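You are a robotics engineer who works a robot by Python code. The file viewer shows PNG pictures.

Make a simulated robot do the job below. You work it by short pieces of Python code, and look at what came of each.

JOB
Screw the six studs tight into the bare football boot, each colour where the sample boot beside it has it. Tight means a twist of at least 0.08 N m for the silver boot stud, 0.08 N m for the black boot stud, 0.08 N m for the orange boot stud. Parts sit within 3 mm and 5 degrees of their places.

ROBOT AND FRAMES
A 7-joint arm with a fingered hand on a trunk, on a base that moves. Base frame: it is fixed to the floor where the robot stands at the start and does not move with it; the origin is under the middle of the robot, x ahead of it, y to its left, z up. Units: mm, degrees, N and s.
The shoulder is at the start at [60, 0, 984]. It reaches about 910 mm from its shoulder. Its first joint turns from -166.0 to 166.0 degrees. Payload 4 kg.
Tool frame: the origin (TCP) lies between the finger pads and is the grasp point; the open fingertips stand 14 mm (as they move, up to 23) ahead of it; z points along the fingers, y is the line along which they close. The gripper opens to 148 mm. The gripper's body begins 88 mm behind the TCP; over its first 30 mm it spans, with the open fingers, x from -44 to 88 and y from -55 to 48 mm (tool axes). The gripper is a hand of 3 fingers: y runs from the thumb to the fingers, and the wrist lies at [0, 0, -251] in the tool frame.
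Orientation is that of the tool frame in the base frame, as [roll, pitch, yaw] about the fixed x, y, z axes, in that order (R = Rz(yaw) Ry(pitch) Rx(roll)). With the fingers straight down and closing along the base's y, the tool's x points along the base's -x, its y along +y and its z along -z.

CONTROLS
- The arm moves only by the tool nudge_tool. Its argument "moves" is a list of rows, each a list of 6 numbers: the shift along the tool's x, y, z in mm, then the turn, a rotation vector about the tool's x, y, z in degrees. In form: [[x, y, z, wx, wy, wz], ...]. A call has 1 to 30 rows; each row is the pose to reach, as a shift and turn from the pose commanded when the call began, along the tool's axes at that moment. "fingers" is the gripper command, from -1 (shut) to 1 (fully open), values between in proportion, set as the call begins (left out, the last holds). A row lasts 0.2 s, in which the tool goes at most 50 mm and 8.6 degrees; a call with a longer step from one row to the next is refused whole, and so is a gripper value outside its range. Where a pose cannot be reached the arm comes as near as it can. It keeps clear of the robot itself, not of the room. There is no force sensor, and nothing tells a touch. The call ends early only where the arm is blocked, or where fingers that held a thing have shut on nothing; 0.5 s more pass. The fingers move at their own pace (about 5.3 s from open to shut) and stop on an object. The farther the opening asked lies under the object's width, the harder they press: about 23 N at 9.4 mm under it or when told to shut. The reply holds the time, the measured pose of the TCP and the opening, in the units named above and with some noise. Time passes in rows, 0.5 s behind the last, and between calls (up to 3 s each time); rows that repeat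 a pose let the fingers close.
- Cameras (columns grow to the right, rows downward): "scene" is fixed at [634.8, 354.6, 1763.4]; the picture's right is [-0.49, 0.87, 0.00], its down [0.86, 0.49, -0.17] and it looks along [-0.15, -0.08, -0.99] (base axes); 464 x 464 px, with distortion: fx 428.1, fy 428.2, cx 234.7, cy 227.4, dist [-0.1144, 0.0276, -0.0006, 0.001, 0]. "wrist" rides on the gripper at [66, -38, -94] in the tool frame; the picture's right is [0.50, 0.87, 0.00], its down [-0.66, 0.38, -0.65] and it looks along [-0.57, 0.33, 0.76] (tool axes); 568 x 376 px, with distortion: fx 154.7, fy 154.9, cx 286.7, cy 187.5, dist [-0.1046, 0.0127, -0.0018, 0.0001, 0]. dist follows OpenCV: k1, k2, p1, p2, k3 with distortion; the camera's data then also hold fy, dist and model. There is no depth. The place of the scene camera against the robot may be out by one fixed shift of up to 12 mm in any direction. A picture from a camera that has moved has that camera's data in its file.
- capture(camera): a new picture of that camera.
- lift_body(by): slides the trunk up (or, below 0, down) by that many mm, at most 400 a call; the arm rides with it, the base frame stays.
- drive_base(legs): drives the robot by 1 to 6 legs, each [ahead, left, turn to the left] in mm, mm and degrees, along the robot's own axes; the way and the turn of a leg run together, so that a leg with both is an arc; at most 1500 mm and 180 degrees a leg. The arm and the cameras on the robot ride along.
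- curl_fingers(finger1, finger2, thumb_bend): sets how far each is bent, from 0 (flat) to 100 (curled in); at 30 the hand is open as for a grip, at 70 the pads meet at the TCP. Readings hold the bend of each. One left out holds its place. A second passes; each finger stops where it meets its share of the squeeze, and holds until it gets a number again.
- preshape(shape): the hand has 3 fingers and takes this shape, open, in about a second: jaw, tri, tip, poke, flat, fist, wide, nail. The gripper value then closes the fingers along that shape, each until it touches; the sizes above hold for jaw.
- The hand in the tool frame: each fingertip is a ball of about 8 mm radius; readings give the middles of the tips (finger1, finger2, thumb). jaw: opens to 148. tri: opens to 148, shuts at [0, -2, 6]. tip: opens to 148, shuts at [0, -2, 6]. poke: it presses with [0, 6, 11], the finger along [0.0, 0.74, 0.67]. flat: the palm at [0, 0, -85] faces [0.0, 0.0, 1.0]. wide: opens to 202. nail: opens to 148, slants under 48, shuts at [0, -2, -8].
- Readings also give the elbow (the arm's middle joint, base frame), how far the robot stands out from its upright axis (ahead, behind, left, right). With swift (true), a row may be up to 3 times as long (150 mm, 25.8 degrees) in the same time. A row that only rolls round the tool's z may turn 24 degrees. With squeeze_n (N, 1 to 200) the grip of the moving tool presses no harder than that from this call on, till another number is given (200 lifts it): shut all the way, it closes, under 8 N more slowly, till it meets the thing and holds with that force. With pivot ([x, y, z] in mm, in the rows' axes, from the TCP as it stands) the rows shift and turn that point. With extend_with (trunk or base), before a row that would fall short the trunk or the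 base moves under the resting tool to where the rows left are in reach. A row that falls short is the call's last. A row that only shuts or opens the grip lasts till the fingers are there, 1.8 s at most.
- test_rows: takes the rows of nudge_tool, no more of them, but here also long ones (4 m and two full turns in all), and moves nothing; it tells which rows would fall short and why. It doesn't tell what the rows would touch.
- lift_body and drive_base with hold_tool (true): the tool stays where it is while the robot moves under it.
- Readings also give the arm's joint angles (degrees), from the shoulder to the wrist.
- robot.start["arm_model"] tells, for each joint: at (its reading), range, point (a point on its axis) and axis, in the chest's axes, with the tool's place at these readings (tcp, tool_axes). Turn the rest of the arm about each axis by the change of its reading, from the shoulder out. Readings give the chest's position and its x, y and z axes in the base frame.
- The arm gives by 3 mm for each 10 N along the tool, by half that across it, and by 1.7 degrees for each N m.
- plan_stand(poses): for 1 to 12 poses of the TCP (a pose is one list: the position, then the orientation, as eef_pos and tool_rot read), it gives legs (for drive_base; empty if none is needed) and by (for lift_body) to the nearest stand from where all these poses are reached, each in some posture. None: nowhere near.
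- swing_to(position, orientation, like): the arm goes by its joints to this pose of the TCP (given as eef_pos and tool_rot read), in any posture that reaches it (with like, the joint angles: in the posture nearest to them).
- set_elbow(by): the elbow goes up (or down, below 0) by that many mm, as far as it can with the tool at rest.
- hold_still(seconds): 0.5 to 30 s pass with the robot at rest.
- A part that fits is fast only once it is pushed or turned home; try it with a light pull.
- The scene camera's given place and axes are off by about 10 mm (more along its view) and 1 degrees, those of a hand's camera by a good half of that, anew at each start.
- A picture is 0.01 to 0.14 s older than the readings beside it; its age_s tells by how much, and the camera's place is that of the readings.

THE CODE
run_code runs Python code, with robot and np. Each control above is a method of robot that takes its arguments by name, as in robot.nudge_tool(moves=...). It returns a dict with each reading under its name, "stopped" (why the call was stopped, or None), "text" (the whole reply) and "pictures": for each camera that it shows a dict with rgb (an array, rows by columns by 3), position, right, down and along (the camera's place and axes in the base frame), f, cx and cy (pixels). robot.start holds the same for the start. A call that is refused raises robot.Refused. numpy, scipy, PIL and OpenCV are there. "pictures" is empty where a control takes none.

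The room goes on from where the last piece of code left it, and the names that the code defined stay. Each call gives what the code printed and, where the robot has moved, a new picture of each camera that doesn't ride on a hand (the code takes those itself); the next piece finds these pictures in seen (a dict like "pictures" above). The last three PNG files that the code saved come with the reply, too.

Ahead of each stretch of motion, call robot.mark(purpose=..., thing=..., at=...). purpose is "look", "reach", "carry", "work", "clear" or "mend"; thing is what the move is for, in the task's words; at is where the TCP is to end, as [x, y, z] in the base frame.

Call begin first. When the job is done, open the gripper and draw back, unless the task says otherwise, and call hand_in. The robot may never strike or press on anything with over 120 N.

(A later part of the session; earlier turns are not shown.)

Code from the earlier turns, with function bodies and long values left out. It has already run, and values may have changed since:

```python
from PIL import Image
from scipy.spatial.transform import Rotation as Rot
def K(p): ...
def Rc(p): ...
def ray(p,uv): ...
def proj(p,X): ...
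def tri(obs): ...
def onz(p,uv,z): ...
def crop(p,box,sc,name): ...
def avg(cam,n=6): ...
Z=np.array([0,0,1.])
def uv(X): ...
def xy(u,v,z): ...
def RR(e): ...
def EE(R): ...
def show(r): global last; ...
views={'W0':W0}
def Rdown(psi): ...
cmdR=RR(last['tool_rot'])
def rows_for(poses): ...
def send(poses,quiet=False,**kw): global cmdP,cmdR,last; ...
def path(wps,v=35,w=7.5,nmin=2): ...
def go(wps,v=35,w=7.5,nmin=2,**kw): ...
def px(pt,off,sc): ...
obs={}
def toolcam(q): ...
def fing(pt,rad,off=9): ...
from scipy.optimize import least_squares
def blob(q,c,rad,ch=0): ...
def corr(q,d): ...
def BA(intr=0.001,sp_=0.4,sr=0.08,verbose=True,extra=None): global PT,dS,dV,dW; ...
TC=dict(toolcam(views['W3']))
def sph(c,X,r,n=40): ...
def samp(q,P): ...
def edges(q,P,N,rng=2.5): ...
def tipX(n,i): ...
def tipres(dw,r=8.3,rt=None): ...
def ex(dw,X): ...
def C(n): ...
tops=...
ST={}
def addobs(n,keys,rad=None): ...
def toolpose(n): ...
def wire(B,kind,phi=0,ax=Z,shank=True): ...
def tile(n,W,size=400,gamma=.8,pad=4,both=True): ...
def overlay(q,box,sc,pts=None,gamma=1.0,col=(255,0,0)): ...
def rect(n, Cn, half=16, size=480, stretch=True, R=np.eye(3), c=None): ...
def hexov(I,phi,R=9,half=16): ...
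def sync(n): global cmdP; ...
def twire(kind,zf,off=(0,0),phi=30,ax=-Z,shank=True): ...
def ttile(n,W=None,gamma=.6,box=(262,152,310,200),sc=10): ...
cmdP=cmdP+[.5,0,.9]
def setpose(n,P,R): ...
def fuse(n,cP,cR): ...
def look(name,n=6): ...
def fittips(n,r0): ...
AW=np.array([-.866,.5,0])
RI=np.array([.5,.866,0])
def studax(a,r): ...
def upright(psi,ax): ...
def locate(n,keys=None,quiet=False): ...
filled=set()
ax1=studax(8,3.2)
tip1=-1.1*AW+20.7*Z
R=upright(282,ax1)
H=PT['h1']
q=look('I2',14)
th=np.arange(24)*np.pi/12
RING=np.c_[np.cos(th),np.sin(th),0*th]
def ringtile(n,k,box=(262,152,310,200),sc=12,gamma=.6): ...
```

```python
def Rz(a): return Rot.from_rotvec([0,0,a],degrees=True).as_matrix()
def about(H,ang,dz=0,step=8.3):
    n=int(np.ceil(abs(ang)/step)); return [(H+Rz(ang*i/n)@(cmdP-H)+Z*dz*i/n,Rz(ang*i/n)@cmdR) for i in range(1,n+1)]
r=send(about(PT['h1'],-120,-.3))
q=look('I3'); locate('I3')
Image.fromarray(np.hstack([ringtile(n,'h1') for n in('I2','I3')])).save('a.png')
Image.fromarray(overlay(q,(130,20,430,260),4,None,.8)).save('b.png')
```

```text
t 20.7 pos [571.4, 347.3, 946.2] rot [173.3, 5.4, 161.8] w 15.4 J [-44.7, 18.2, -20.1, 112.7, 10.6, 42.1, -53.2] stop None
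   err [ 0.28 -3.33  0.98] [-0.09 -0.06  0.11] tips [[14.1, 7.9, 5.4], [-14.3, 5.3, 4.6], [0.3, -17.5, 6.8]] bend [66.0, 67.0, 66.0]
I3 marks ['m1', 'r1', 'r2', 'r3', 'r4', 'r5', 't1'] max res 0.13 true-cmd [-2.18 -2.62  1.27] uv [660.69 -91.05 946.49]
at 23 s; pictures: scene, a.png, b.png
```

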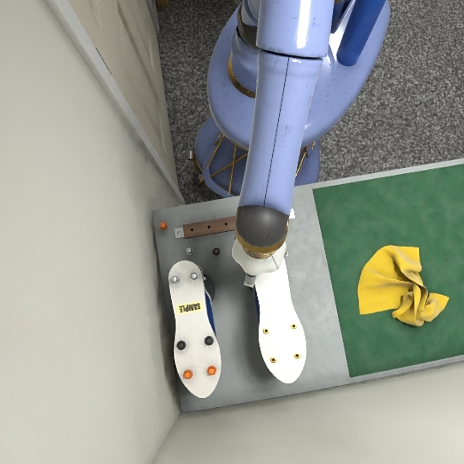

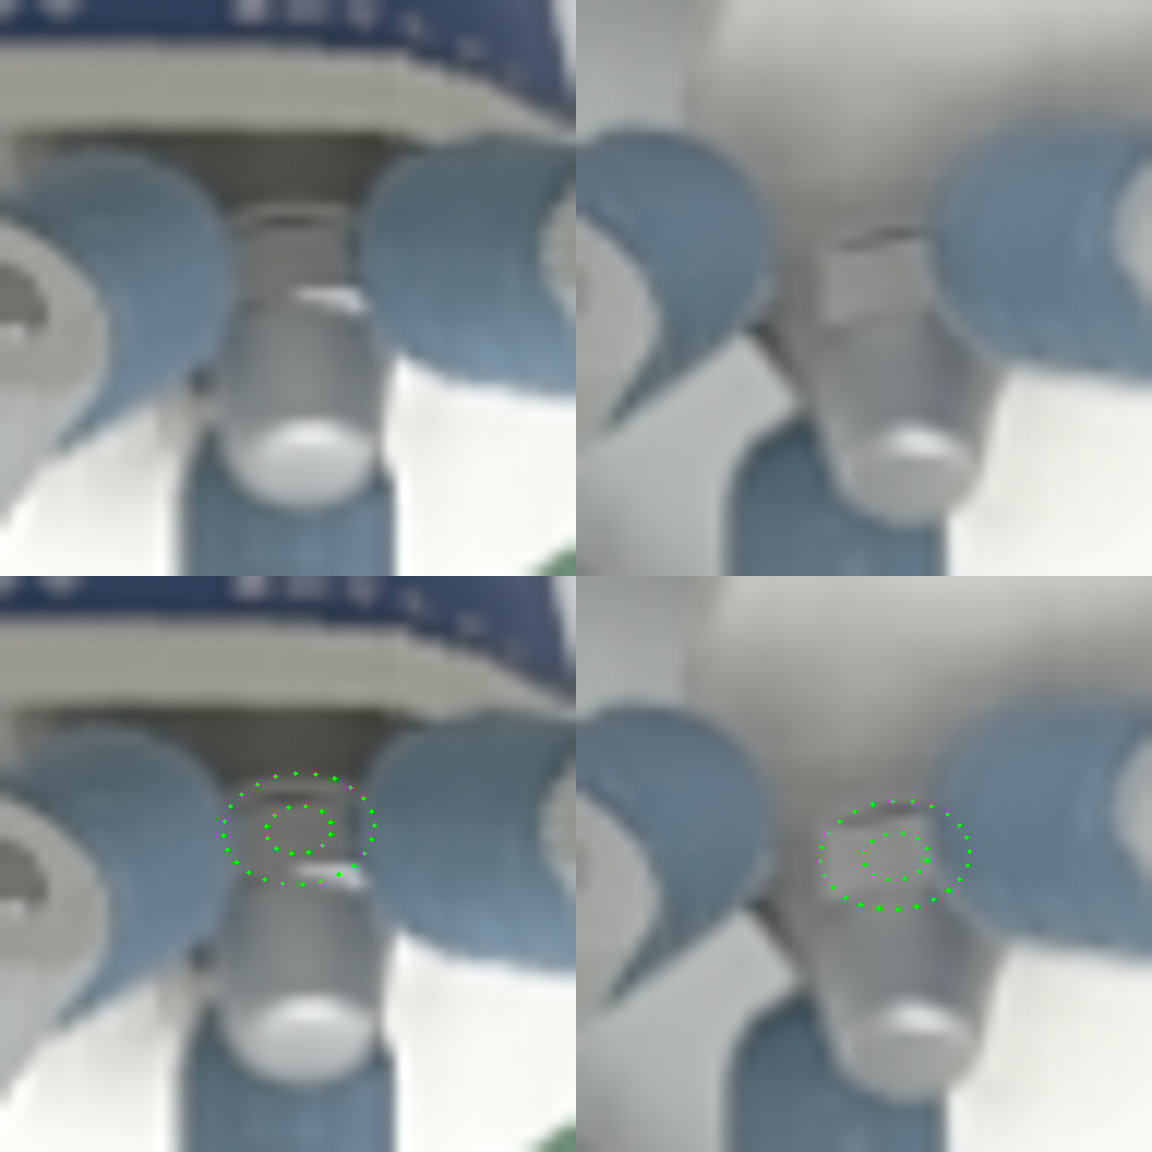

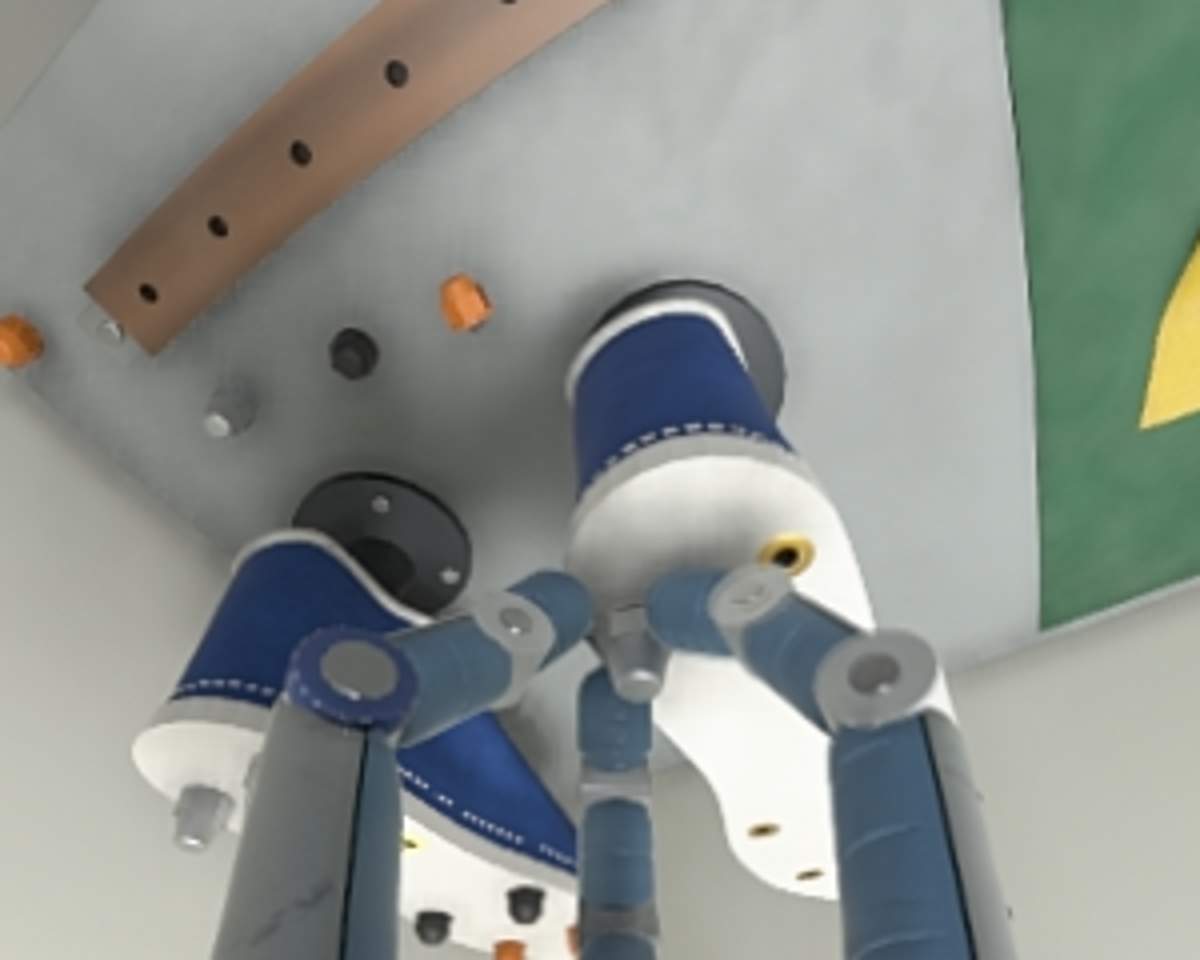

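```python
print(last['text'])
q=look('I4'); locate('I4'); print(views['I4']['raw'],views['I3']['raw'])
Image.fromarray(np.hstack([ringtile(n,'h1') for n in('I3','I4')])).save('a.png')
```

```text
time_s: 20.7
eef_pos: [571.4, 347.3, 946.2]
tool_rot: [173.3, 5.4, 161.8]
grip_width: 15.4
shape: jaw
bend: [66.0, 67.0, 66.0]
fingertips: [[14.1, 7.9, 5.4], [-14.3, 5.3, 4.6], [0.3, -17.5, 6.8]]
joint angles: [-44.7, 18.2, -20.1, 112.7, 10.6, 42.1, -53.2]
elbow: [284.2, 227.2, 1370.9]
joints allow a turn about the tool's z of: [270.0, -130.0]
trunk travel left (down, up): [-499.0, 91.0]
robot x, y, heading: [116.3, 139.7, 0.5]
stands out: [506.0, 348.0, 338.0, 296.0]
chest position: [120.7, 137.1, 1063.3]
chest axes: [[1.0, 0.0044, -0.0005], [-0.0044, 1.0, 0.0002], [0.0005, -0.0002, 1.0]]
I4 marks ['m1', 'r1', 'r2', 'r3', 'r4', 'r5', 't1'] max res 0.15 true-cmd [-2.23 -3.01  1.03] uv [660.4  -91.33 946.25]
{'position': array([ 484.7,  323.5, 1028.1]), 'right': array([-0.21,  0.98,  0.05]), 'down': array([0.65, 0.1 , 0.75]), 'along': array([ 0.73,  0.19, -0.66])} {'position': array([ 484.75,  323.85, 1028.33]), 'right': array([-0.21,  0.98,  0.05]), 'down': array([0.65, 0.1 , 0.75]), 'along': array([ 0.73,  0.19, -0.66])}
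at 23 s; pictures: a.png
```

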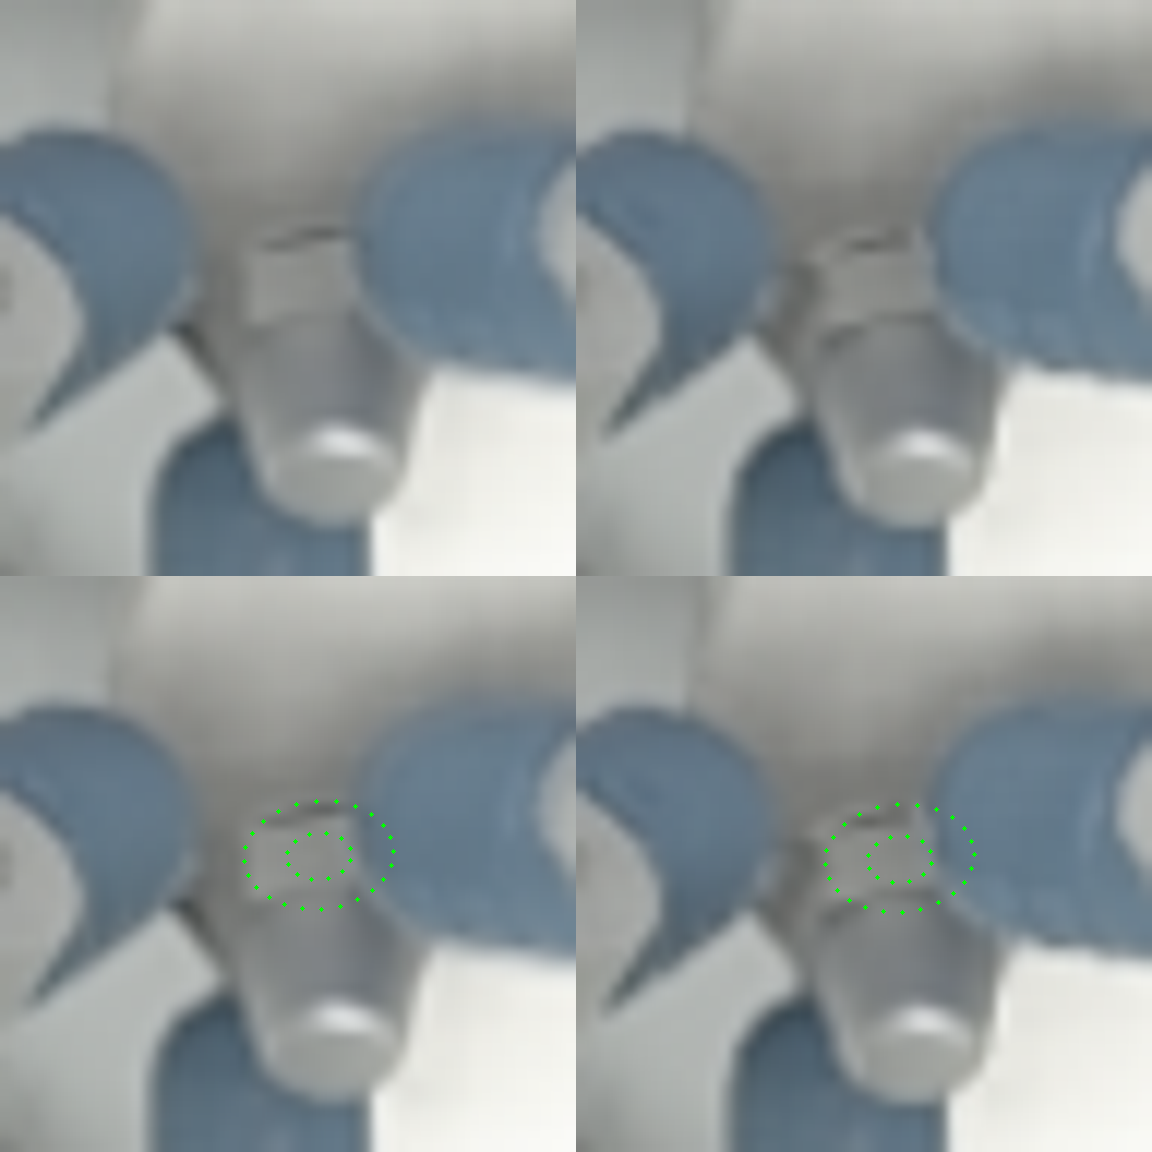

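```python
cmdP=cmdP+[-2.2,-3.0,-.4]
H=PT['h1']; T=np.r_[H[:2],946.0]
ps=path([(T,Rdown(162))],v=3,w=4)
r=send(ps,fingers=-0.62)
q=look('I5'); locate('I5')
Image.fromarray(np.hstack([ringtile(n,'h1') for n in('I4','I5')])).save('a.png')
```

```text
t 24.2 pos [572.9, 353.9, 945.9] rot [179.6, 0.2, 162.0] w 28.7 J [-44.2, 24.1, -19.8, 103.2, 10.0, 54.2, -51.5] stop None
   err [ 0.27  1.78 -0.1 ] [ 0.32 -0.31  0.  ] tips [[19.4, 9.9, 6.5], [-18.9, 10.0, 5.2], [-0.4, -21.7, 6.4]] bend [63.0, 63.0, 62.0]
I5 marks ['m1', 'r1', 'r2', 'r3', 'r4', 'r5', 't1'] max res 0.15 true-cmd [-0.82  3.65  1.16] uv [667.82 -86.86 947.16]
at 24 s; pictures: scene, a.png
```

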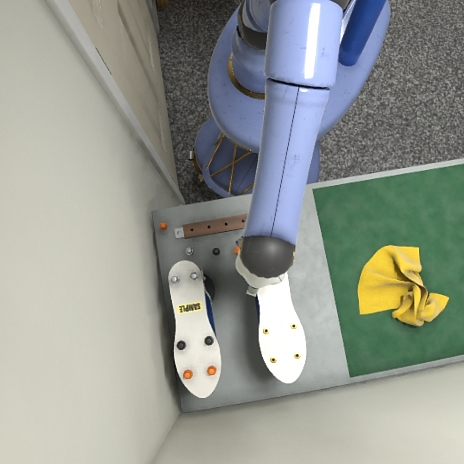

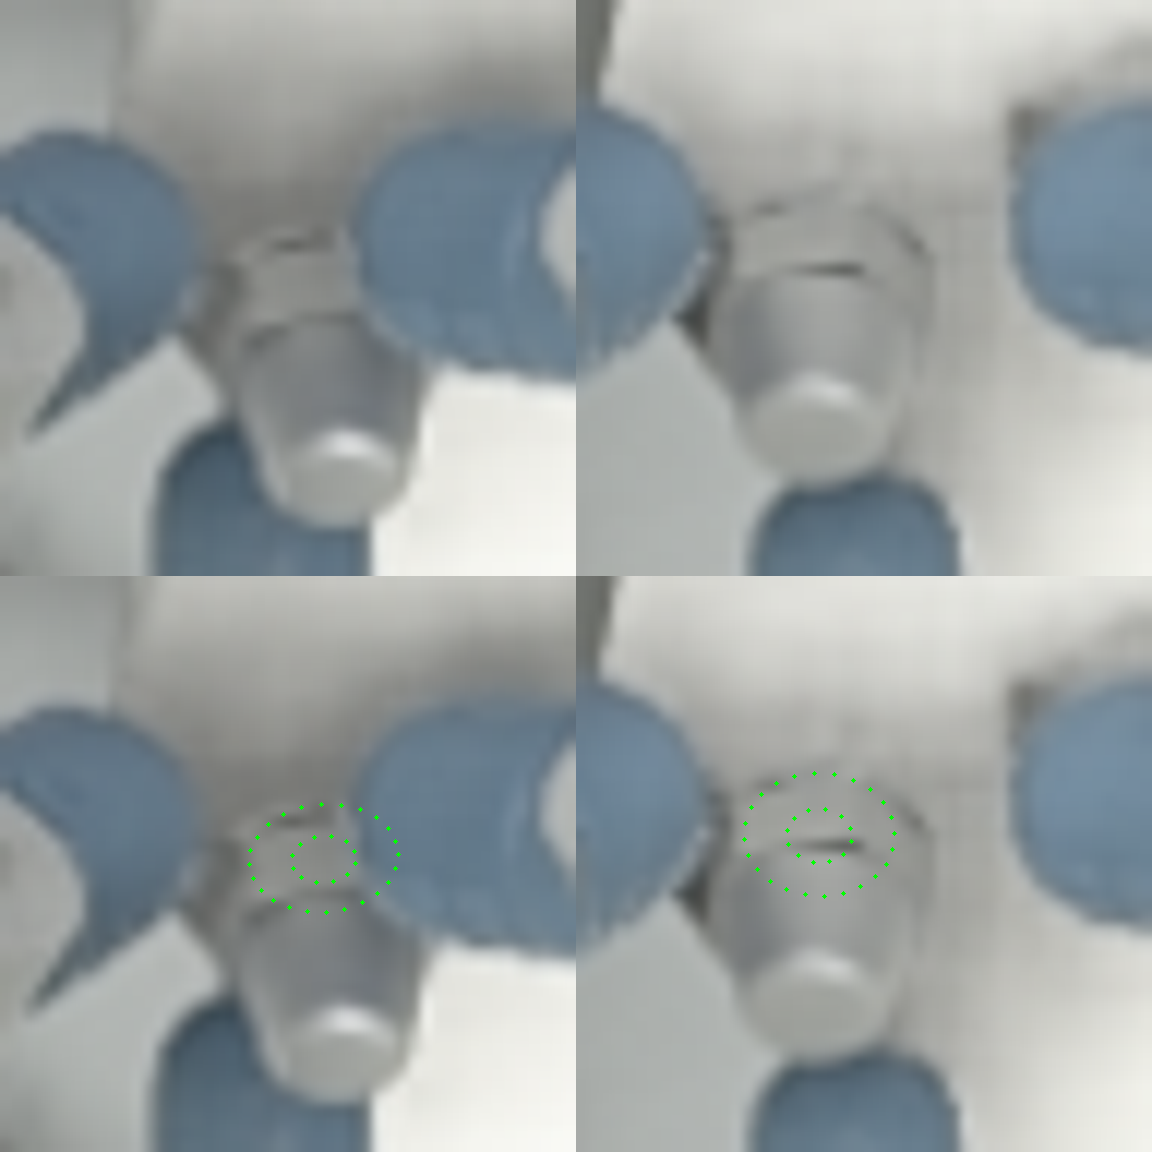

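```python
AM=robot.start['arm_model']
def FK(J,full=False):
    R=np.eye(3);t=np.zeros(3);pts=[];axs=[]
    for j,a0,p,ax in zip(J,AM['at'],AM['point'],AM['axis']):
        ax=np.array(ax)/np.linalg.norm(ax);p=np.array(p); pts.append(R@p+t);axs.append(R@ax)
        Q=Rot.from_rotvec(ax*(j-a0),degrees=True).as_matrix(); t=t+R@(p-Q@p);R=R@Q
    out=(R@np.array(AM['tcp'])+t,R@np.array(AM['tool_axes']).T)
    return out+(np.array(pts),np.array(axs)) if full else out
def FKw(rd,ch=None):
    P,R=FK(rd['joint angles']); A=np.array(rd['chest axes']).T; return A@P+np.array(rd['chest position'] if ch is None else ch),A@R
for n in('W2','W3','W4','W5','W6','G2','I1','I2','I3','I5'):
    rd=views[n]['read']; P,R=FKw(rd,[119.7,137.8,1063]); Pv,Rv=toolpose(n); cP,cR=views[n]['cmd']; raw=views[n]['raw']; R1=Rc(raw)@Rc(TC).T; P1=raw['position']-R1@TC['position']
    print(n,'fk-vis',P-Pv,'eef-vis',rd['eef_pos']-Pv,'cam-vis',P1-Pv,'fkrot-cmd',Rot.from_matrix(R@cR.T).as_rotvec(degrees=True),rd['chest position'],rd['chest axes'][2])
print(last['text'])
```

```text
W2 fk-vis [ 0.75 -1.1   1.93] eef-vis [ 1.36  0.49 -0.01] cam-vis [ 0.96 -1.3   0.13] fkrot-cmd [ 0.08 -0.03  0.01] [120.8, 137.7, 1061.3] [0.0, 0.0001, 1.0]
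W3 fk-vis [-0.18 -1.12  1.57] eef-vis [-0.97 -0.28 -0.17] cam-vis [-0.83 -0.95  1.05] fkrot-cmd [-0.1  -0.14  0.06] [120.6, 137.7, 1061.3] [-0.0002, 0.0001, 1.0]
W4 fk-vis [-0.89 -1.32  1.03] eef-vis [-1.01 -0.82 -0.48] cam-vis [ 0.13  0.43 -0.49] fkrot-cmd [-0.12 -0.06 -0.12] [120.7, 137.7, 1061.3] [-0.0001, 0.0001, 1.0]
W5 fk-vis [-0.39 -0.48 -1.6 ] eef-vis [ 0.02  0.65 -0.3 ] cam-vis [ 0.   -0.03 -1.21] fkrot-cmd [-0.14  0.06 -0.05] [119.6, 138.0, 1063.3] [-0.0001, 0.0001, 1.0]
W6 fk-vis [-0.35 -0.78 -1.06] eef-vis [ 0.09  0.4  -0.04] cam-vis [ 1.06 -0.29  0.36] fkrot-cmd [-0.05  0.05 -0.22] [119.7, 138.0, 1063.2] [0.0, 0.0001, 1.0]
G2 fk-vis [-1.18 -1.72 -0.49] eef-vis [-0.93 -0.32  0.15] cam-vis [-1.03 -1.32  0.23] fkrot-cmd [ 0.18  0.31 -0.3 ] [119.8, 137.9, 1063.0] [0.0001, 0.0, 1.0]
I1 fk-vis [-1.35 -1.87 -0.27] eef-vis [-0.75  0.82 -0.14] cam-vis [-0.1  -1.18  0.65] fkrot-cmd [ 0.11 -0.21 -0.22] [119.7, 138.0, 1063.0] [0.0, 0.0001, 1.0]
I2 fk-vis [-1.01 -1.67  0.02] eef-vis [-0.82  0.85 -0.07] cam-vis [-0.16 -1.23  0.75] fkrot-cmd [ 0.15 -0.31 -0.23] [119.6, 137.9, 1063.1] [-0.0001, 0.0, 1.0]
I3 fk-vis [ 1.43 -0.81 -0.45] eef-vis [ 2.47 -0.71 -0.29] cam-vis [ 1.8  -0.86 -0.06] fkrot-cmd [-0.18 -0.02  0.04] [120.7, 137.1, 1063.3] [0.0005, -0.0002, 1.0]
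I5 fk-vis [ 1.13 -1.96 -0.55] eef-vis [ 1.09 -1.87 -1.26] cam-vis [ 2.93 -1.29 -0.02] fkrot-cmd [ 0.22 -0.1  -0.08] [120.2, 137.6, 1063.3] [0.0001, 0.0002, 1.0]
time_s: 24.2
eef_pos: [572.9, 353.9, 945.9]
tool_rot: [179.6, 0.2, 162.0]
grip_width: 28.7
shape: jaw
bend: [63.0, 63.0, 62.0]
fingertips: [[19.4, 9.9, 6.5], [-18.9, 10.0, 5.2], [-0.4, -21.7, 6.4]]
joint angles: [-44.2, 24.1, -19.8, 103.2, 10.0, 54.2, -51.5]
elbow: [308.5, 248.3, 1358.8]
joints allow a turn about the tool's z of: [260.0, -180.0]
trunk travel left (down, up): [-499.0, 91.0]
robot x, y, heading: [116.2, 139.9, 0.5]
stands out: [518.0, 348.0, 338.0, 296.0]
chest position: [120.2, 137.6, 1063.3]
chest axes: [[1.0, 0.0049, -0.0001], [-0.0049, 1.0, -0.0002], [0.0001, 0.0002, 1.0]]
at 24 s; pictures: none, as the robot has not moved
```

```python
def fuse(n,cP,cR):
    q=views[n]; raw=q.get('raw',q); R1=Rc(raw)@Rc(TC).T; P1=raw['position']-R1@TC['position']
    P2=np.array(q['read']['eef_pos']);R2=RR(q['read']['tool_rot']); q['cmd']=(cP.copy(),cR.copy())
    P3,R3=FKw(q['read']); P3=P3+[0,.3,.3]
    setpose(n,.3*P1+.35*P2+.35*P3,Rot.from_matrix([R1,R2,R3]).mean().as_matrix()); dV.pop(n,None)
for n in('W2','W3','W4','W5','W6','G2','I1','I3','I5'): fuse(n,*views[n]['cmd'])
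for n in('I1','I3','I5'): obs[n]=dict(views[n]['ob'])
obs['G2'].update(views['G2']['ob'])
obs['I3']['h2']=px((786,556),(130,20),4)
def ex2(dw,X):
    e=np.concatenate(tipres(dw,8.7)); return np.r_[(e-e.mean())/5,e.mean()/1]
BA(extra=ex2,sp_=.55,sr=.06); CT=corr(TC,dW); print(CT['position'])
BA(intr=1,extra=ex2,sp_=.55,sr=.06,verbose=False); CT=corr(TC,dW); print(CT['position'])
BA(intr=1,extra=ex,sp_=.55,sr=.06,verbose=False); CT=corr(TC,dW); print(CT['position'])
```

```text
cost 50.91322767211598 dW [  0.26  -1.85 -15.16   0.14   0.31  -0.35  -0.    -0.     0.  ] sd [0.42 0.77 0.9  0.07 0.09 0.09 0.   0.   0.  ] dS [ 2.62 12.29 -0.08 -0.2  -1.5  -0.83]
W0 13 rms 0.17 max 0.36 gbl [ 0.42  0.52  0.44 -0.09  0.06 -0.03]
W1 14 rms 0.13 max 0.38 gfl [-0.18 -0.14 -0.14 -0.01 -0.02 -0.01]
W2 11 rms 0.15 max 0.52 gbl [-0.02 -0.57 -0.28  0.01 -0.01  0.01]
W3 8 rms 0.09 max 0.25 s1 [-0.09 -0.18  0.73  0.    0.01 -0.01]
S0 14 rms 0.15 max 0.33 m1 [ 0.    0.02 -0.   -0.   -0.   -0.  ]
W4 4 rms 0.02 max 0.04 s1 [-0.06  0.18  0.18 -0.01  0.   -0.01]
W5 4 rms 0.09 max 0.17 r3 [ 0.25 -0.1  -0.56  0.03  0.    0.  ]
G2 11 rms 0.06 max 0.12 r5 [-0.44  0.02 -0.09  0.01  0.01 -0.02]
W6 2 rms 0.08 max 0.11 s1 [-0.32 -0.44 -0.24 -0.   -0.01 -0.  ]
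I1 9 rms 0.05 max 0.12 m1 [ 0.17 -0.02 -0.02 -0.02 -0.    0.01]
I3 8 rms 0.06 max 0.14 h2 [-0.05  0.13 -0.19  0.06 -0.03  0.06]
I5 7 rms 0.06 max 0.13 t1 [ 0.38  0.1  -0.15  0.01 -0.    0.  ]
gbl [932.04  78.32 783.07] [1.39 1.69 2.68]
gfl [496.24  70.45 779.53] [0.74 0.85 1.82]
h1 [665.37 -91.63 929.1 ] [0.34 0.33 1.15]
h2 [664.58 -53.08 929.13] [0.43 0.37 1.21]
m1 [791.55 -97.37 929.28] [0.46 0.46 1.13]
m2 [790.87 -43.38 929.22] [0.47 0.49 1.15]
r1 [ 550.49 -224.14  791.02] [0.4  0.35 1.16]
r2 [ 549.81 -184.2   791.18] [0.35 0.33 1.16]
r3 [ 549.07 -144.19  791.19] [0.32 0.32 1.15]
r4 [ 548.37 -104.19  791.32] [0.31 0.32 1.15]
r5 [547.74 -64.17 791.25] [0.31 0.34 1.19]
r6 [547.23 -24.07 791.26] [0.35 0.39 1.2 ]
s1 [ 500.29 -152.52  803.29] [0.37 0.49 1.26]
t1 [847.42 -92.38 929.21] [0.55 0.56 1.14]
t2 [846.79 -46.45 929.13] [0.56 0.59 1.15]
[  76.33  -43.83 -103.86]
cost 49.34162405007293 dW [  0.18  -1.76 -14.97   0.16   0.19  -0.34  -0.08  -0.49  -0.05] sd [0.43 0.79 1.   0.12 0.13 0.09 0.21 0.32 0.43] dS [ 2.33 12.66 -1.26 -0.17 -1.47 -0.83]
[  76.12  -43.8  -103.77]
cost 76.88059647415078 dW [  0.36  -1.47 -12.89   0.13   0.26  -0.34  -0.34  -0.27   0.54] sd [0.26 0.32 0.37 0.1  0.09 0.06 0.2  0.24 0.35] dS [ 3.57 13.23  2.17 -0.15 -1.53 -0.83]
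[  74.84  -42.86 -102.39]
at 24 s; pictures: none, as the robot has not moved
```

```python
BA(extra=ex2,sp_=.55,sr=.06,verbose=False); CT=corr(TC,dW)
off={'W2':0,'W3':0,'W4':0,'W5':0,'W6':0,'G2':0,'I1':1,'I2':1,'I3':1,'I4':1,'I5':2}; offs=[np.zeros(3),np.array([1.51,-.11,.45]),np.array([1.51-2.2,-3.11,.05])]
for n in('I2','I4'): fuse(n,*views[n]['cmd']); locate(n,quiet=True)
for n,i in off.items():
    P,R=toolpose(n); print(n,uv(P-views[n]['cmd'][0]+offs[i]),uv(Rot.from_matrix(R@views[n]['cmd'][1].T).as_rotvec(degrees=True)),uv(P),views[n]['read']['joint angles'])
def onaxis(n,pix,H):
    o,d=ray(C(n),pix); t=((H-o)[:2]@d[:2])/(d[:2]@d[:2]); X=o+d*t; return X[2]-H[2],np.cross(np.r_[d[:2]/np.linalg.norm(d[:2]),0],X-H)[2]
for n,pt in(('I2',(305,463)),('I4',(335,478)),('I5',(819-576,430))): print(n,onaxis(n,px(pt,(262,152),12),PT['h1']))
print('sample silver top',[uv(x) if i==0 else x for i,x in enumerate(tri([(C('W3'),px((752,762),(0,170),10)),(C('I3'),px((193,838),(130,20),4)),(C('S0'),px((270,481),(140,180),5))]))])
for k in tops['S0']:
    X,e=tri([(C(n),tops[n][k]) for n in tops if k in tops[n]]); ST[k]=X; print(k,uv(X),e)
c=C('W5'); a=onz(c,px((270,396),(130,20),5),PT['r1'][2]); print('table',a[2]+onaxis('W5',px((305,382),(130,20),5),a)[0])
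c=C('W6'); a=onz(c,px((229,686),(130,20),5),PT['r1'][2]); print('table',a[2]+onaxis('W6',px((260,654),(130,20),5),a)[0])
```

```text
cost 50.91322767211598 dW [  0.26  -1.85 -15.16   0.14   0.31  -0.35  -0.    -0.     0.  ] sd [0.42 0.77 0.9  0.07 0.09 0.09 0.   0.   0.  ] dS [ 2.62 12.29 -0.08 -0.2  -1.5  -0.83]
W2 [-2.32 -2.36 -0.75] [ 0.07 -0.04 -0.09] [ 607.74  -91.83 1018.45] [-31.9, 8.8, -6.0, 109.2, 1.1, 62.0, -70.3]
W3 [-0.75 -0.33 -1.19] [-0.18  0.02  0.1 ] [ 509.31 -147.8   888.01] [-18.8, 11.4, -6.7, 134.1, 2.1, 34.5, -149.3]
W4 [-0.74  0.42 -1.16] [-0.13 -0.   -0.06] [ 501.15 -150.52  830.52] [-16.0, 20.2, -5.0, 137.1, 4.1, 22.8, -152.1]
W5 [-0.88 -0.11 -0.2 ] [-0.08  0.2  -0.03] [ 501.13 -150.76  799.7 ] [-11.6, 26.4, -0.1, 136.9, -0.3, 16.8, -151.9]
W6 [-0.25 -0.69  0.23] [-0.07  0.09 -0.24] [ 501.76 -151.34  800.13] [-17.0, 26.4, -6.1, 136.9, 9.1, 17.1, -130.7]
G2 [ 0.13 -1.19  0.58] [ 0.34  0.11 -0.27] [666.52 -92.35 960.58] [-26.3, 22.0, 1.9, 102.1, -0.5, 56.1, -163.1]
I1 [ 0.36 -1.    0.26] [-0.02 -0.21 -0.26] [666.64 -91.9  947.33] [-21.2, 26.4, 4.0, 98.3, 5.7, 60.6, -169.7]
I2 [ 0.31 -1.09  1.98] [-0.04 -0.3  -0.26] [666.59 -91.99 947.05] [-21.2, 26.4, 4.0, 98.3, 5.7, 60.5, -169.7]
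I3 [-1.28 -3.87  1.77] [-0.04  0.09 -0.  ] [661.65 -93.23 946.54] [-44.7, 18.2, -20.1, 112.7, 10.6, 42.1, -53.2]
I4 [-1.68 -4.05  1.44] [-0.06  0.07 -0.02] [661.26 -93.41 946.21] [-44.7, 18.2, -20.1, 112.7, 10.6, 42.1, -53.2]
I5 [-0.34 -0.75  0.95] [ 0.09 -0.3  -0.04] [668.31 -88.98 946.9 ] [-44.2, 24.1, -19.8, 103.2, 10.0, 54.2, -51.5]
I2 (np.float64(21.996766103110645), np.float64(-0.2284447645728732))
I4 (np.float64(20.63606624186957), np.float64(-0.24902294235452202))
I5 (np.float64(20.80398318849143), np.float64(0.4021380021731382))
sample silver top [array([ 660.61, -220.09,  953.23]), [4.5, 10.7, 9.3]]
s1 [ 500.78 -151.56  801.16] [0.4, 0.4, 0.7, 0.3]
s2 [ 598.37 -236.23  802.25] [0.5, 0.3, 0.8, 0.6]
k2 [ 608.09 -176.26  794.29] [0.1, 0.9, 0.8]
o1 [ 531.12 -288.75  798.34] [0.7, 0.5, 0.4, 0.5]
k1 [521.61 -27.   791.55] [1.1, 0.3, 0.9]
table 781.0613525189057
table 779.7907676099013
at 24 s; pictures: none, as the robot has not moved
```

```python
print('sample silver top',[uv(x) if i==0 else x for i,x in enumerate(tri([(C('W3'),px((752,762),(0,170),10)),(C('S0'),px((270,481),(140,180),5))]))])
print('sample silver top',[uv(x) if i==0 else x for i,x in enumerate(tri([(C('I3'),px((193,838),(130,20),4)),(C('S0'),px((173,496),(140,180),5))]))])
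sync('I5')
PSI=162.
def roll(psi,P=None,step=23,lead=1.0,**kw):
    global PSI
    P=cmdP if P is None else np.array(P,float); d=psi-PSI; n=max(2,int(np.ceil(abs(d)/step+1)))
    w=np.ones(n); w[0]=w[-1]=.5; s=np.cumsum(w)/w.sum()
    ps=[(cmdP+(P-cmdP)*min(1,x/lead),Rdown(PSI+d*x)) for x in s]
    r=send(ps,**kw); PSI=psi; return r
H=PT['h1']
r=roll(282,np.r_[H[:2],945.0],lead=.4)
q=look('I6'); locate('I6')
Image.fromarray(np.hstack([ringtile(n,'h1') for n in('I5','I6')])).save('a.png')
```

```text
sample silver top [array([ 668.56, -217.32,  947.11]), [0.8, 0.8]]
sample silver top [array([ 667.9 , -254.69,  945.12]), [0.7, 0.7]]
sync [0.9  2.32 0.9 ] [ 0.26 -0.18 -0.04]
t 26.1 pos [570.7, 349.9, 945.5] rot [-179.9, 0.3, -77.9] w 28.8 J [-25.9, 22.9, 2.6, 103.7, -0.9, 53.4, -163.0] stop None
   err [-2.22 -0.63  0.5 ] [ 0.31 -0.04  0.1 ] tips [[18.4, 10.7, 5.8], [-18.3, 11.8, 6.4], [-0.4, -21.7, 6.4]] bend [62.0, 62.0, 62.0]
I6 marks ['m1', 'm2', 'r1', 'r2', 'r3', 'r4', 'r5', 'r6', 't1', 't2'] max res 0.10 true-cmd [-0.02  0.14  0.4 ] uv [665.44 -91.5  945.4 ]
at 26 s; pictures: scene, a.png
```

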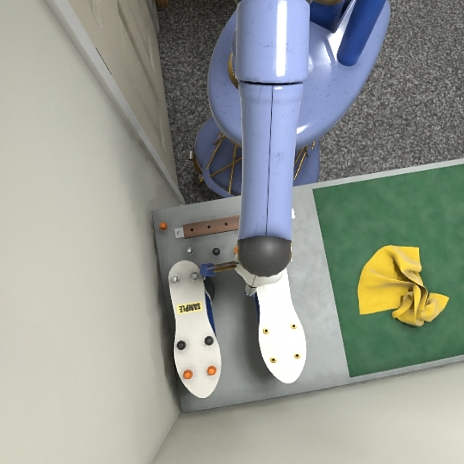

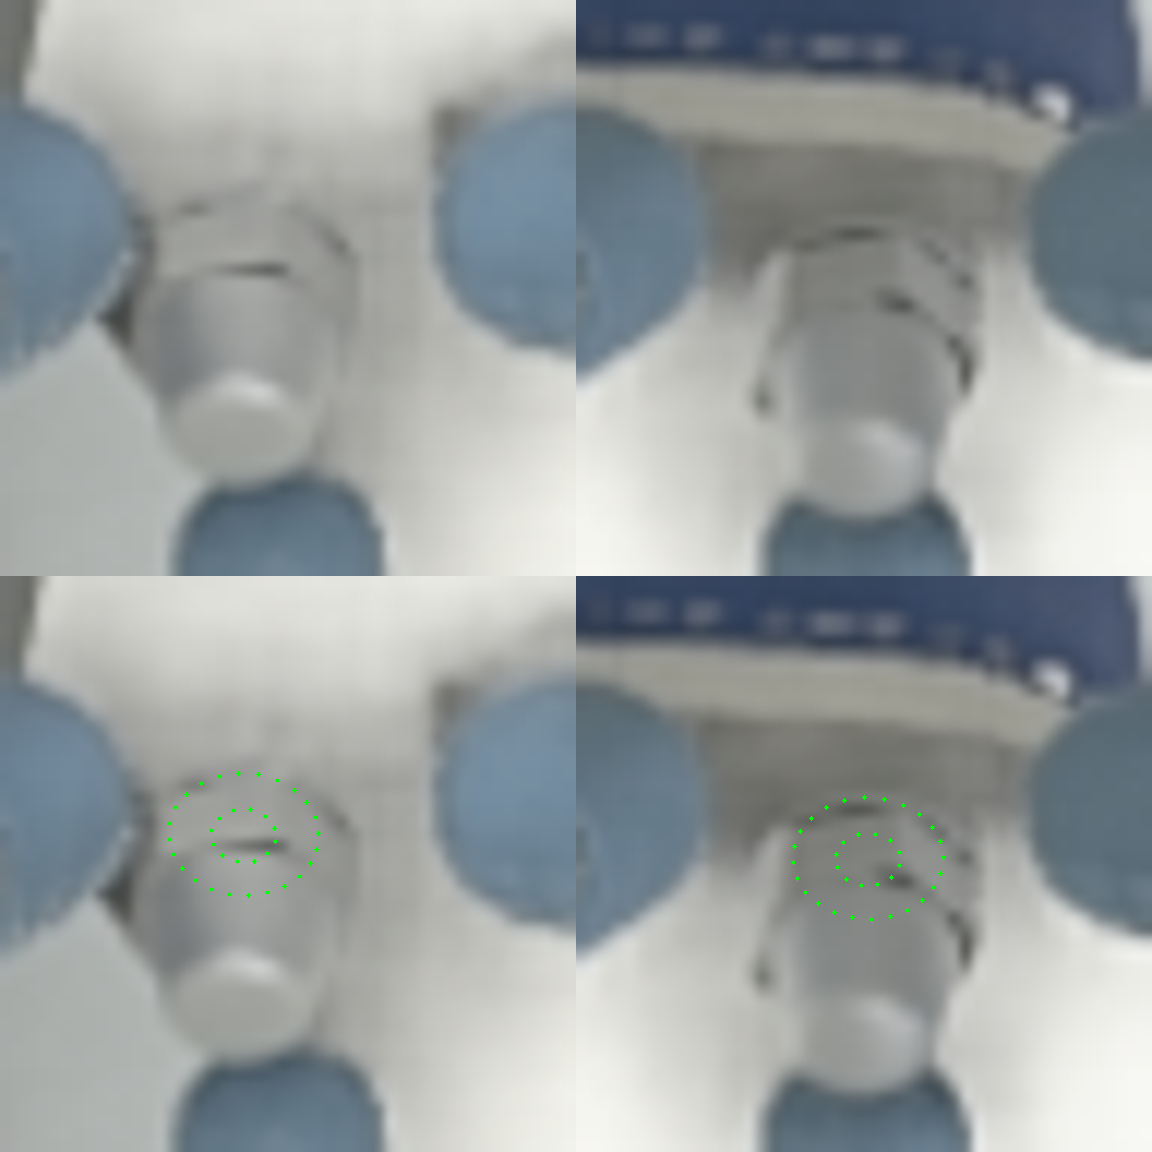

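```python
r=send([(cmdP,Rdown(289)),(cmdP,Rdown(289))],fingers=-1,squeeze_n=12); PSI=289.
q=look('I7'); locate('I7')
r=roll(109,cmdP-Z*.7)
q=look('I8'); locate('I8'); print(last['text'])
Image.fromarray(np.hstack([ringtile(n,'h1',sc=10) for n in('I6','I7','I8')])).save('a.png')
```

```text
t 27.0 pos [573.7, 350.5, 945.1] rot [-179.9, 0.5, -71.0] w 19.8 J [-24.4, 23.0, 4.2, 103.7, -1.6, 53.3, -169.5] stop None
   err [ 0.78 -0.03  0.1 ] [ 0.51  0.07 -0.  ] tips [[18.2, 9.4, 6.0], [-17.1, 9.4, 6.6], [-0.9, -14.7, 5.7]] bend [63.0, 64.0, 66.0]
I7 marks ['m1', 'm2', 'r1', 'r2', 'r3', 'r4', 'r5', 't1', 't2'] max res 0.15 true-cmd [ 0.49 -0.4   0.15] uv [665.5  -92.24 945.15]
t 29.2 pos [572.2, 350.7, 942.5] rot [179.8, 0.0, 108.7] w 18.4 J [-53.1, 25.8, -31.7, 104.0, 16.5, 54.7, -4.1] stop None
   err [-0.72  0.17 -1.8 ] [ 0.06 -0.19 -0.3 ] tips [[12.8, 6.4, 3.9], [-13.7, 6.8, 4.4], [-0.6, -13.2, 5.3]] bend [67.0, 67.0, 66.0]
I8 marks ['h2', 'm1', 'm2', 'r2', 'r3', 'r4', 'r5', 'r6', 't1', 't2'] max res 0.40 true-cmd [-0.94 -0.26 -0.61] uv [664.48 -91.23 943.69]
time_s: 29.2
eef_pos: [572.2, 350.7, 942.5]
tool_rot: [179.8, 0.0, 108.7]
grip_width: 18.4
shape: jaw
bend: [67.0, 67.0, 66.0]
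fingertips: [[12.8, 6.4, 3.9], [-13.7, 6.8, 4.4], [-0.6, -13.2, 5.3]]
joint angles: [-53.1, 25.8, -31.7, 104.0, 16.5, 54.7, -4.1]
elbow: [300.1, 268.5, 1351.8]
joints allow a turn about the tool's z of: [210.0, -230.0]
trunk travel left (down, up): [-499.0, 91.0]
robot x, y, heading: [116.3, 139.8, 0.5]
stands out: [503.0, 348.0, 339.0, 296.0]
chest position: [120.0, 138.9, 1063.5]
chest axes: [[1.0, 0.0049, 0.0001], [-0.0049, 1.0, -0.0004], [-0.0001, 0.0004, 1.0]]
at 29 s; pictures: scene, a.png
```

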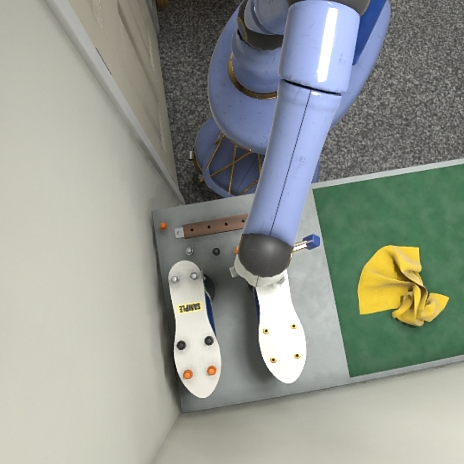

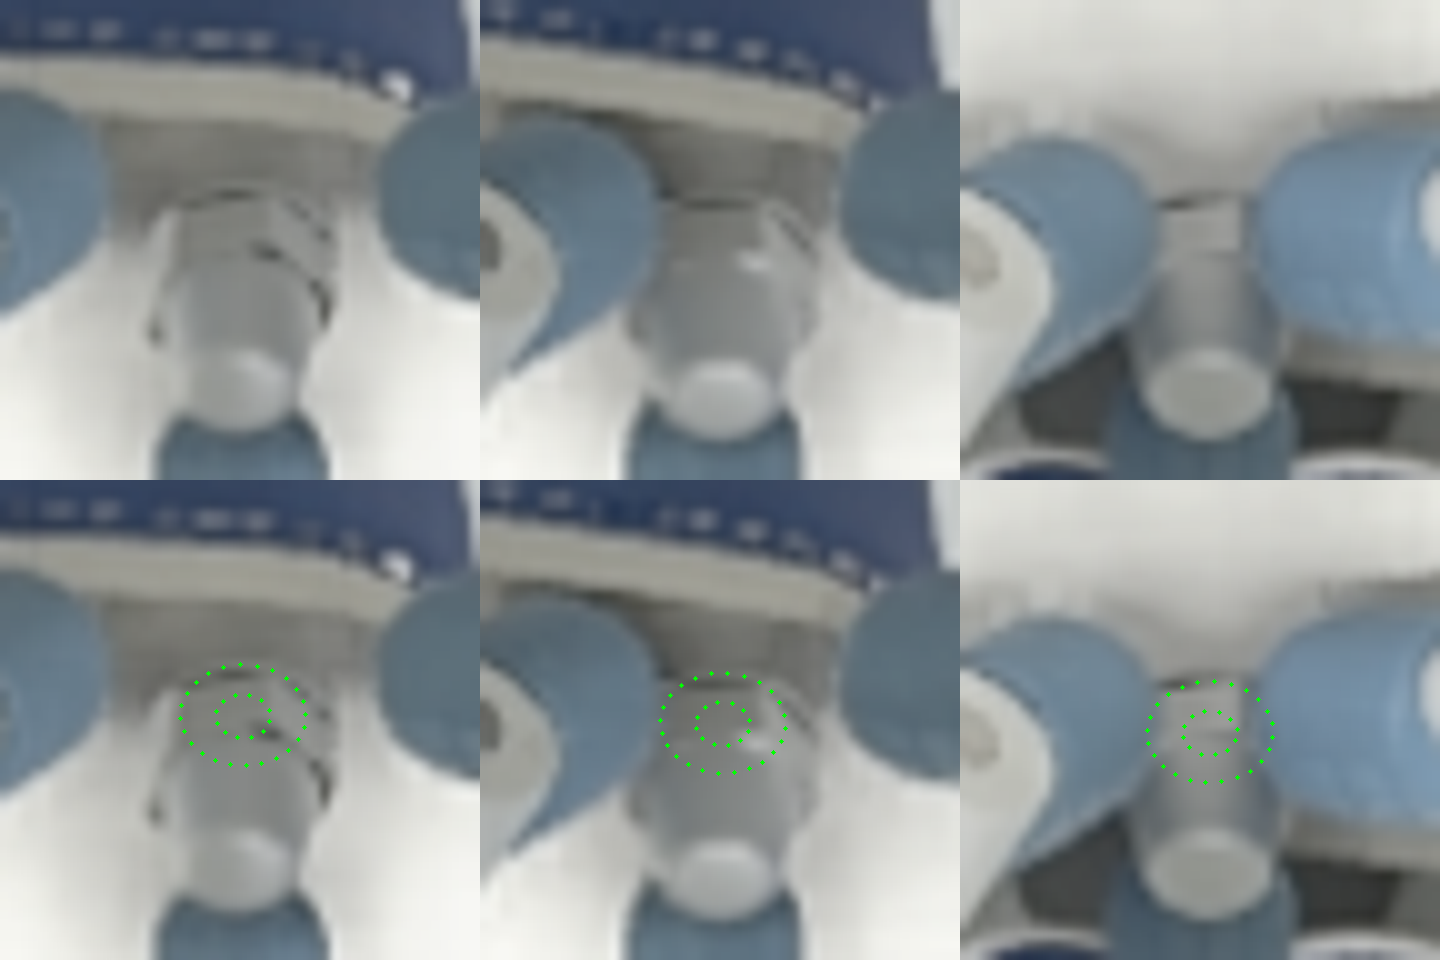

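```python
for n,pt in(('I6',(238,391)),('I7',(240,398)),('I8',(249,394))): print(n,onaxis(n,px(pt,(262,152),10),PT['h1']))
r=roll(-71,cmdP-Z*.3)
q=look('I9'); locate('I9'); print(last['text'])
Image.fromarray(np.hstack([ringtile(n,'h1',sc=10) for n in('I7','I8','I9')])).save('a.png')
Image.fromarray(overlay(q,(0,0,568,376),2,None,.8)).save('b.png')
```

```text
I6 (np.float64(22.081652271109647), np.float64(-0.26957876408969106))
I7 (np.float64(21.880425237314853), np.float64(-0.028070317959638654))
I8 (np.float64(20.044863313116366), np.float64(-0.09694197212320677))
t 31.3 pos [573.8, 350.0, 943.4] rot [-179.6, 0.1, -71.3] w 18.5 J [-78.1, 44.3, -71.6, 103.9, 46.2, 66.9, 152.7] stop None
   err [ 0.88 -0.53 -0.6 ] [ 0.22 -0.35 -0.3 ] tips [[12.3, 7.1, 4.3], [-13.7, 6.8, 4.4], [-0.6, -13.2, 5.3]] bend [68.0, 67.0, 66.0]
I9 marks ['m1', 'm2', 'r1', 'r2', 'r3', 'r4', 'r5', 't1', 't2'] max res 0.13 true-cmd [ 0.58  0.47 -0.11] uv [666.12 -91.63 943.89]
time_s: 31.3
eef_pos: [573.8, 350.0, 943.4]
tool_rot: [-179.6, 0.1, -71.3]
grip_width: 18.5
shape: jaw
bend: [68.0, 67.0, 66.0]
fingertips: [[12.3, 7.1, 4.3], [-13.7, 6.8, 4.4], [-0.6, -13.2, 5.3]]
joint angles: [-78.1, 44.3, -71.6, 103.9, 46.2, 66.9, 152.7]
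elbow: [263.2, 367.6, 1297.4]
joints allow a turn about the tool's z of: [30.0, -360.0]
trunk travel left (down, up): [-499.0, 91.0]
robot x, y, heading: [116.3, 139.7, 0.4]
stands out: [538.0, 348.0, 338.0, 296.0]
chest position: [120.2, 138.3, 1062.9]
chest axes: [[1.0, 0.0043, -0.0001], [-0.0043, 1.0, 0.0001], [0.0001, -0.0001, 1.0]]
at 31 s; pictures: scene, a.png, b.png
```

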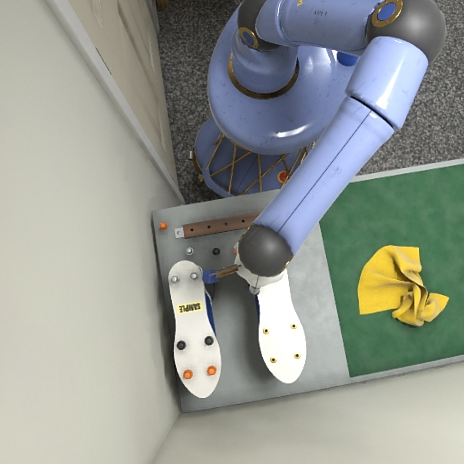

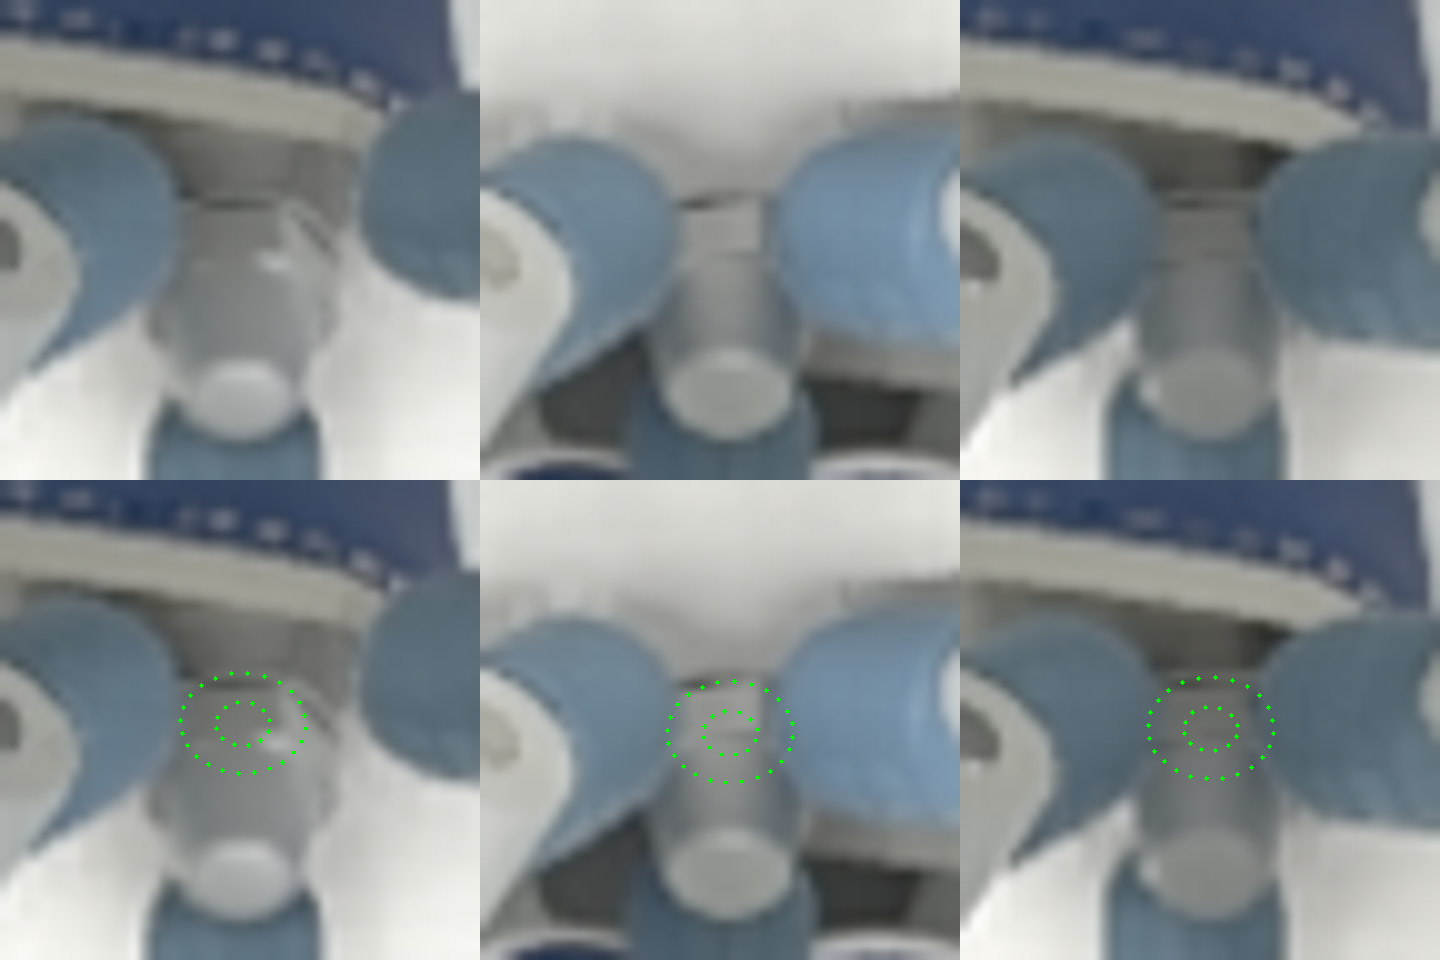

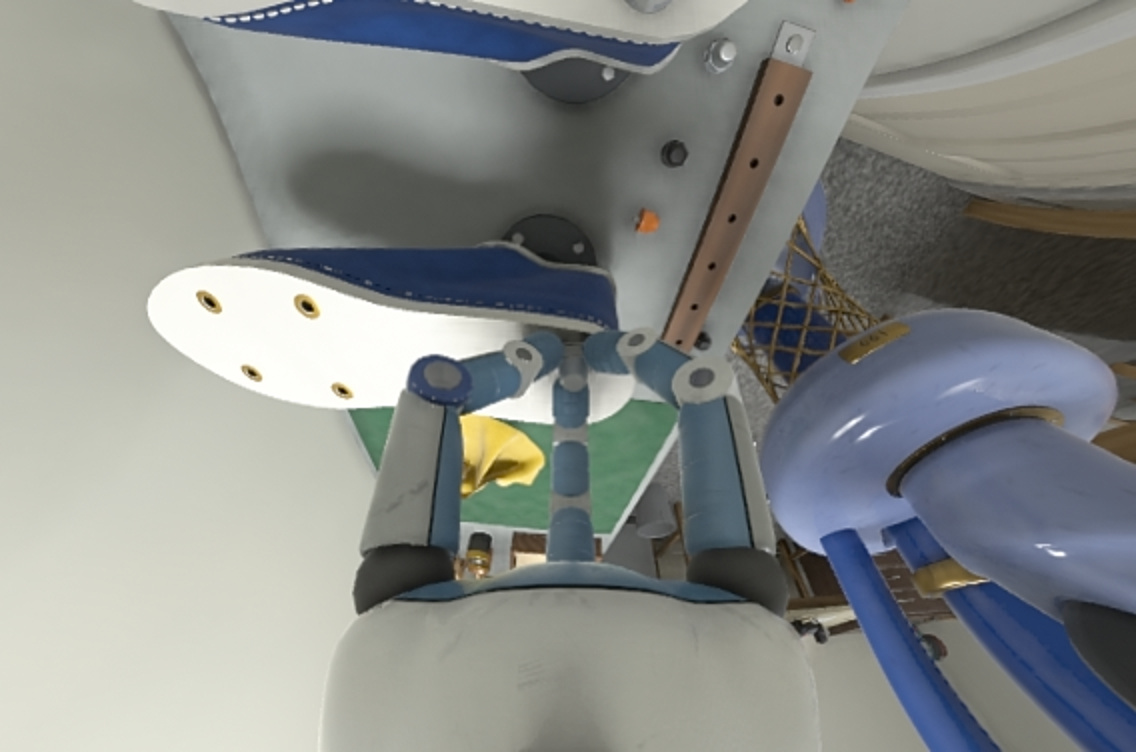

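```python
def rollposes(psi,P,step=23,lead=1.0):
    d=psi-PSI; n=max(2,int(np.ceil(abs(d)/step+1))); w=np.ones(n); w[0]=w[-1]=.5; s=np.cumsum(w)/w.sum()
    return [(cmdP+(P-cmdP)*min(1,x/lead),Rdown(PSI+d*x)) for x in s]
def roll(psi,P=None,step=23,lead=1.0,wait=False,**kw):
    global PSI
    P=cmdP if P is None else np.array(P,float)
    r=send(([(cmdP,cmdR)] if wait else [])+rollposes(psi,P,step,lead),**kw)
    PSI=psi+(EE(cmdR)[2]-psi+180)%360-180; return r
r=roll(289,np.r_[cmdP[:2],945.8],lead=.2,wait=True,fingers=-0.66)
q=look('I10'); locate('I10')
r=send([(cmdP,cmdR)],fingers=-1,squeeze_n=12)
q=look('I11'); locate('I11')
Image.fromarray(np.hstack([ringtile(n,'h1',sc=10) for n in('I9','I10','I11')])).save('a.png')
```

```text
t 36.0 pos [571.8, 351.4, 945.0] rot [179.8, 0.0, -71.1] w 26.0 J [-23.2, 23.1, 6.1, 103.4, -3.0, 53.7, -168.0] stop None
   err [-1.12  0.87 -0.8 ] [-0.06  0.19 -0.1 ] tips [[17.0, 10.0, 5.4], [-17.5, 10.3, 5.7], [-0.2, -19.9, 5.5]] bend [64.0, 63.0, 63.0]
I10 marks ['m1', 'm2', 'r1', 'r2', 'r3', 'r4', 'r5', 't1', 't2'] max res 0.11 true-cmd [ 0.09  0.59 -0.25] uv [665.81 -91.22 945.55]
t 37.4 pos [571.8, 351.5, 944.5] rot [180.0, 0.0, -71.2] w 13.3 J [-23.3, 23.1, 6.0, 103.5, -3.0, 53.6, -167.8] stop None
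   err [-1.12  0.97 -1.3 ] [ 0.   0.  -0.2] tips [[11.5, 6.7, 5.9], [-11.9, 6.7, 5.9], [-0.3, -15.1, 6.4]] bend [67.0, 67.0, 66.0]
I11 marks ['m1', 'm2', 'r1', 'r2', 'r3', 'r4', 'r5', 'r6', 't1', 't2'] max res 0.10 true-cmd [ 0.03  0.54 -0.74] uv [665.74 -91.23 945.06]
at 37 s; pictures: scene, a.png
```

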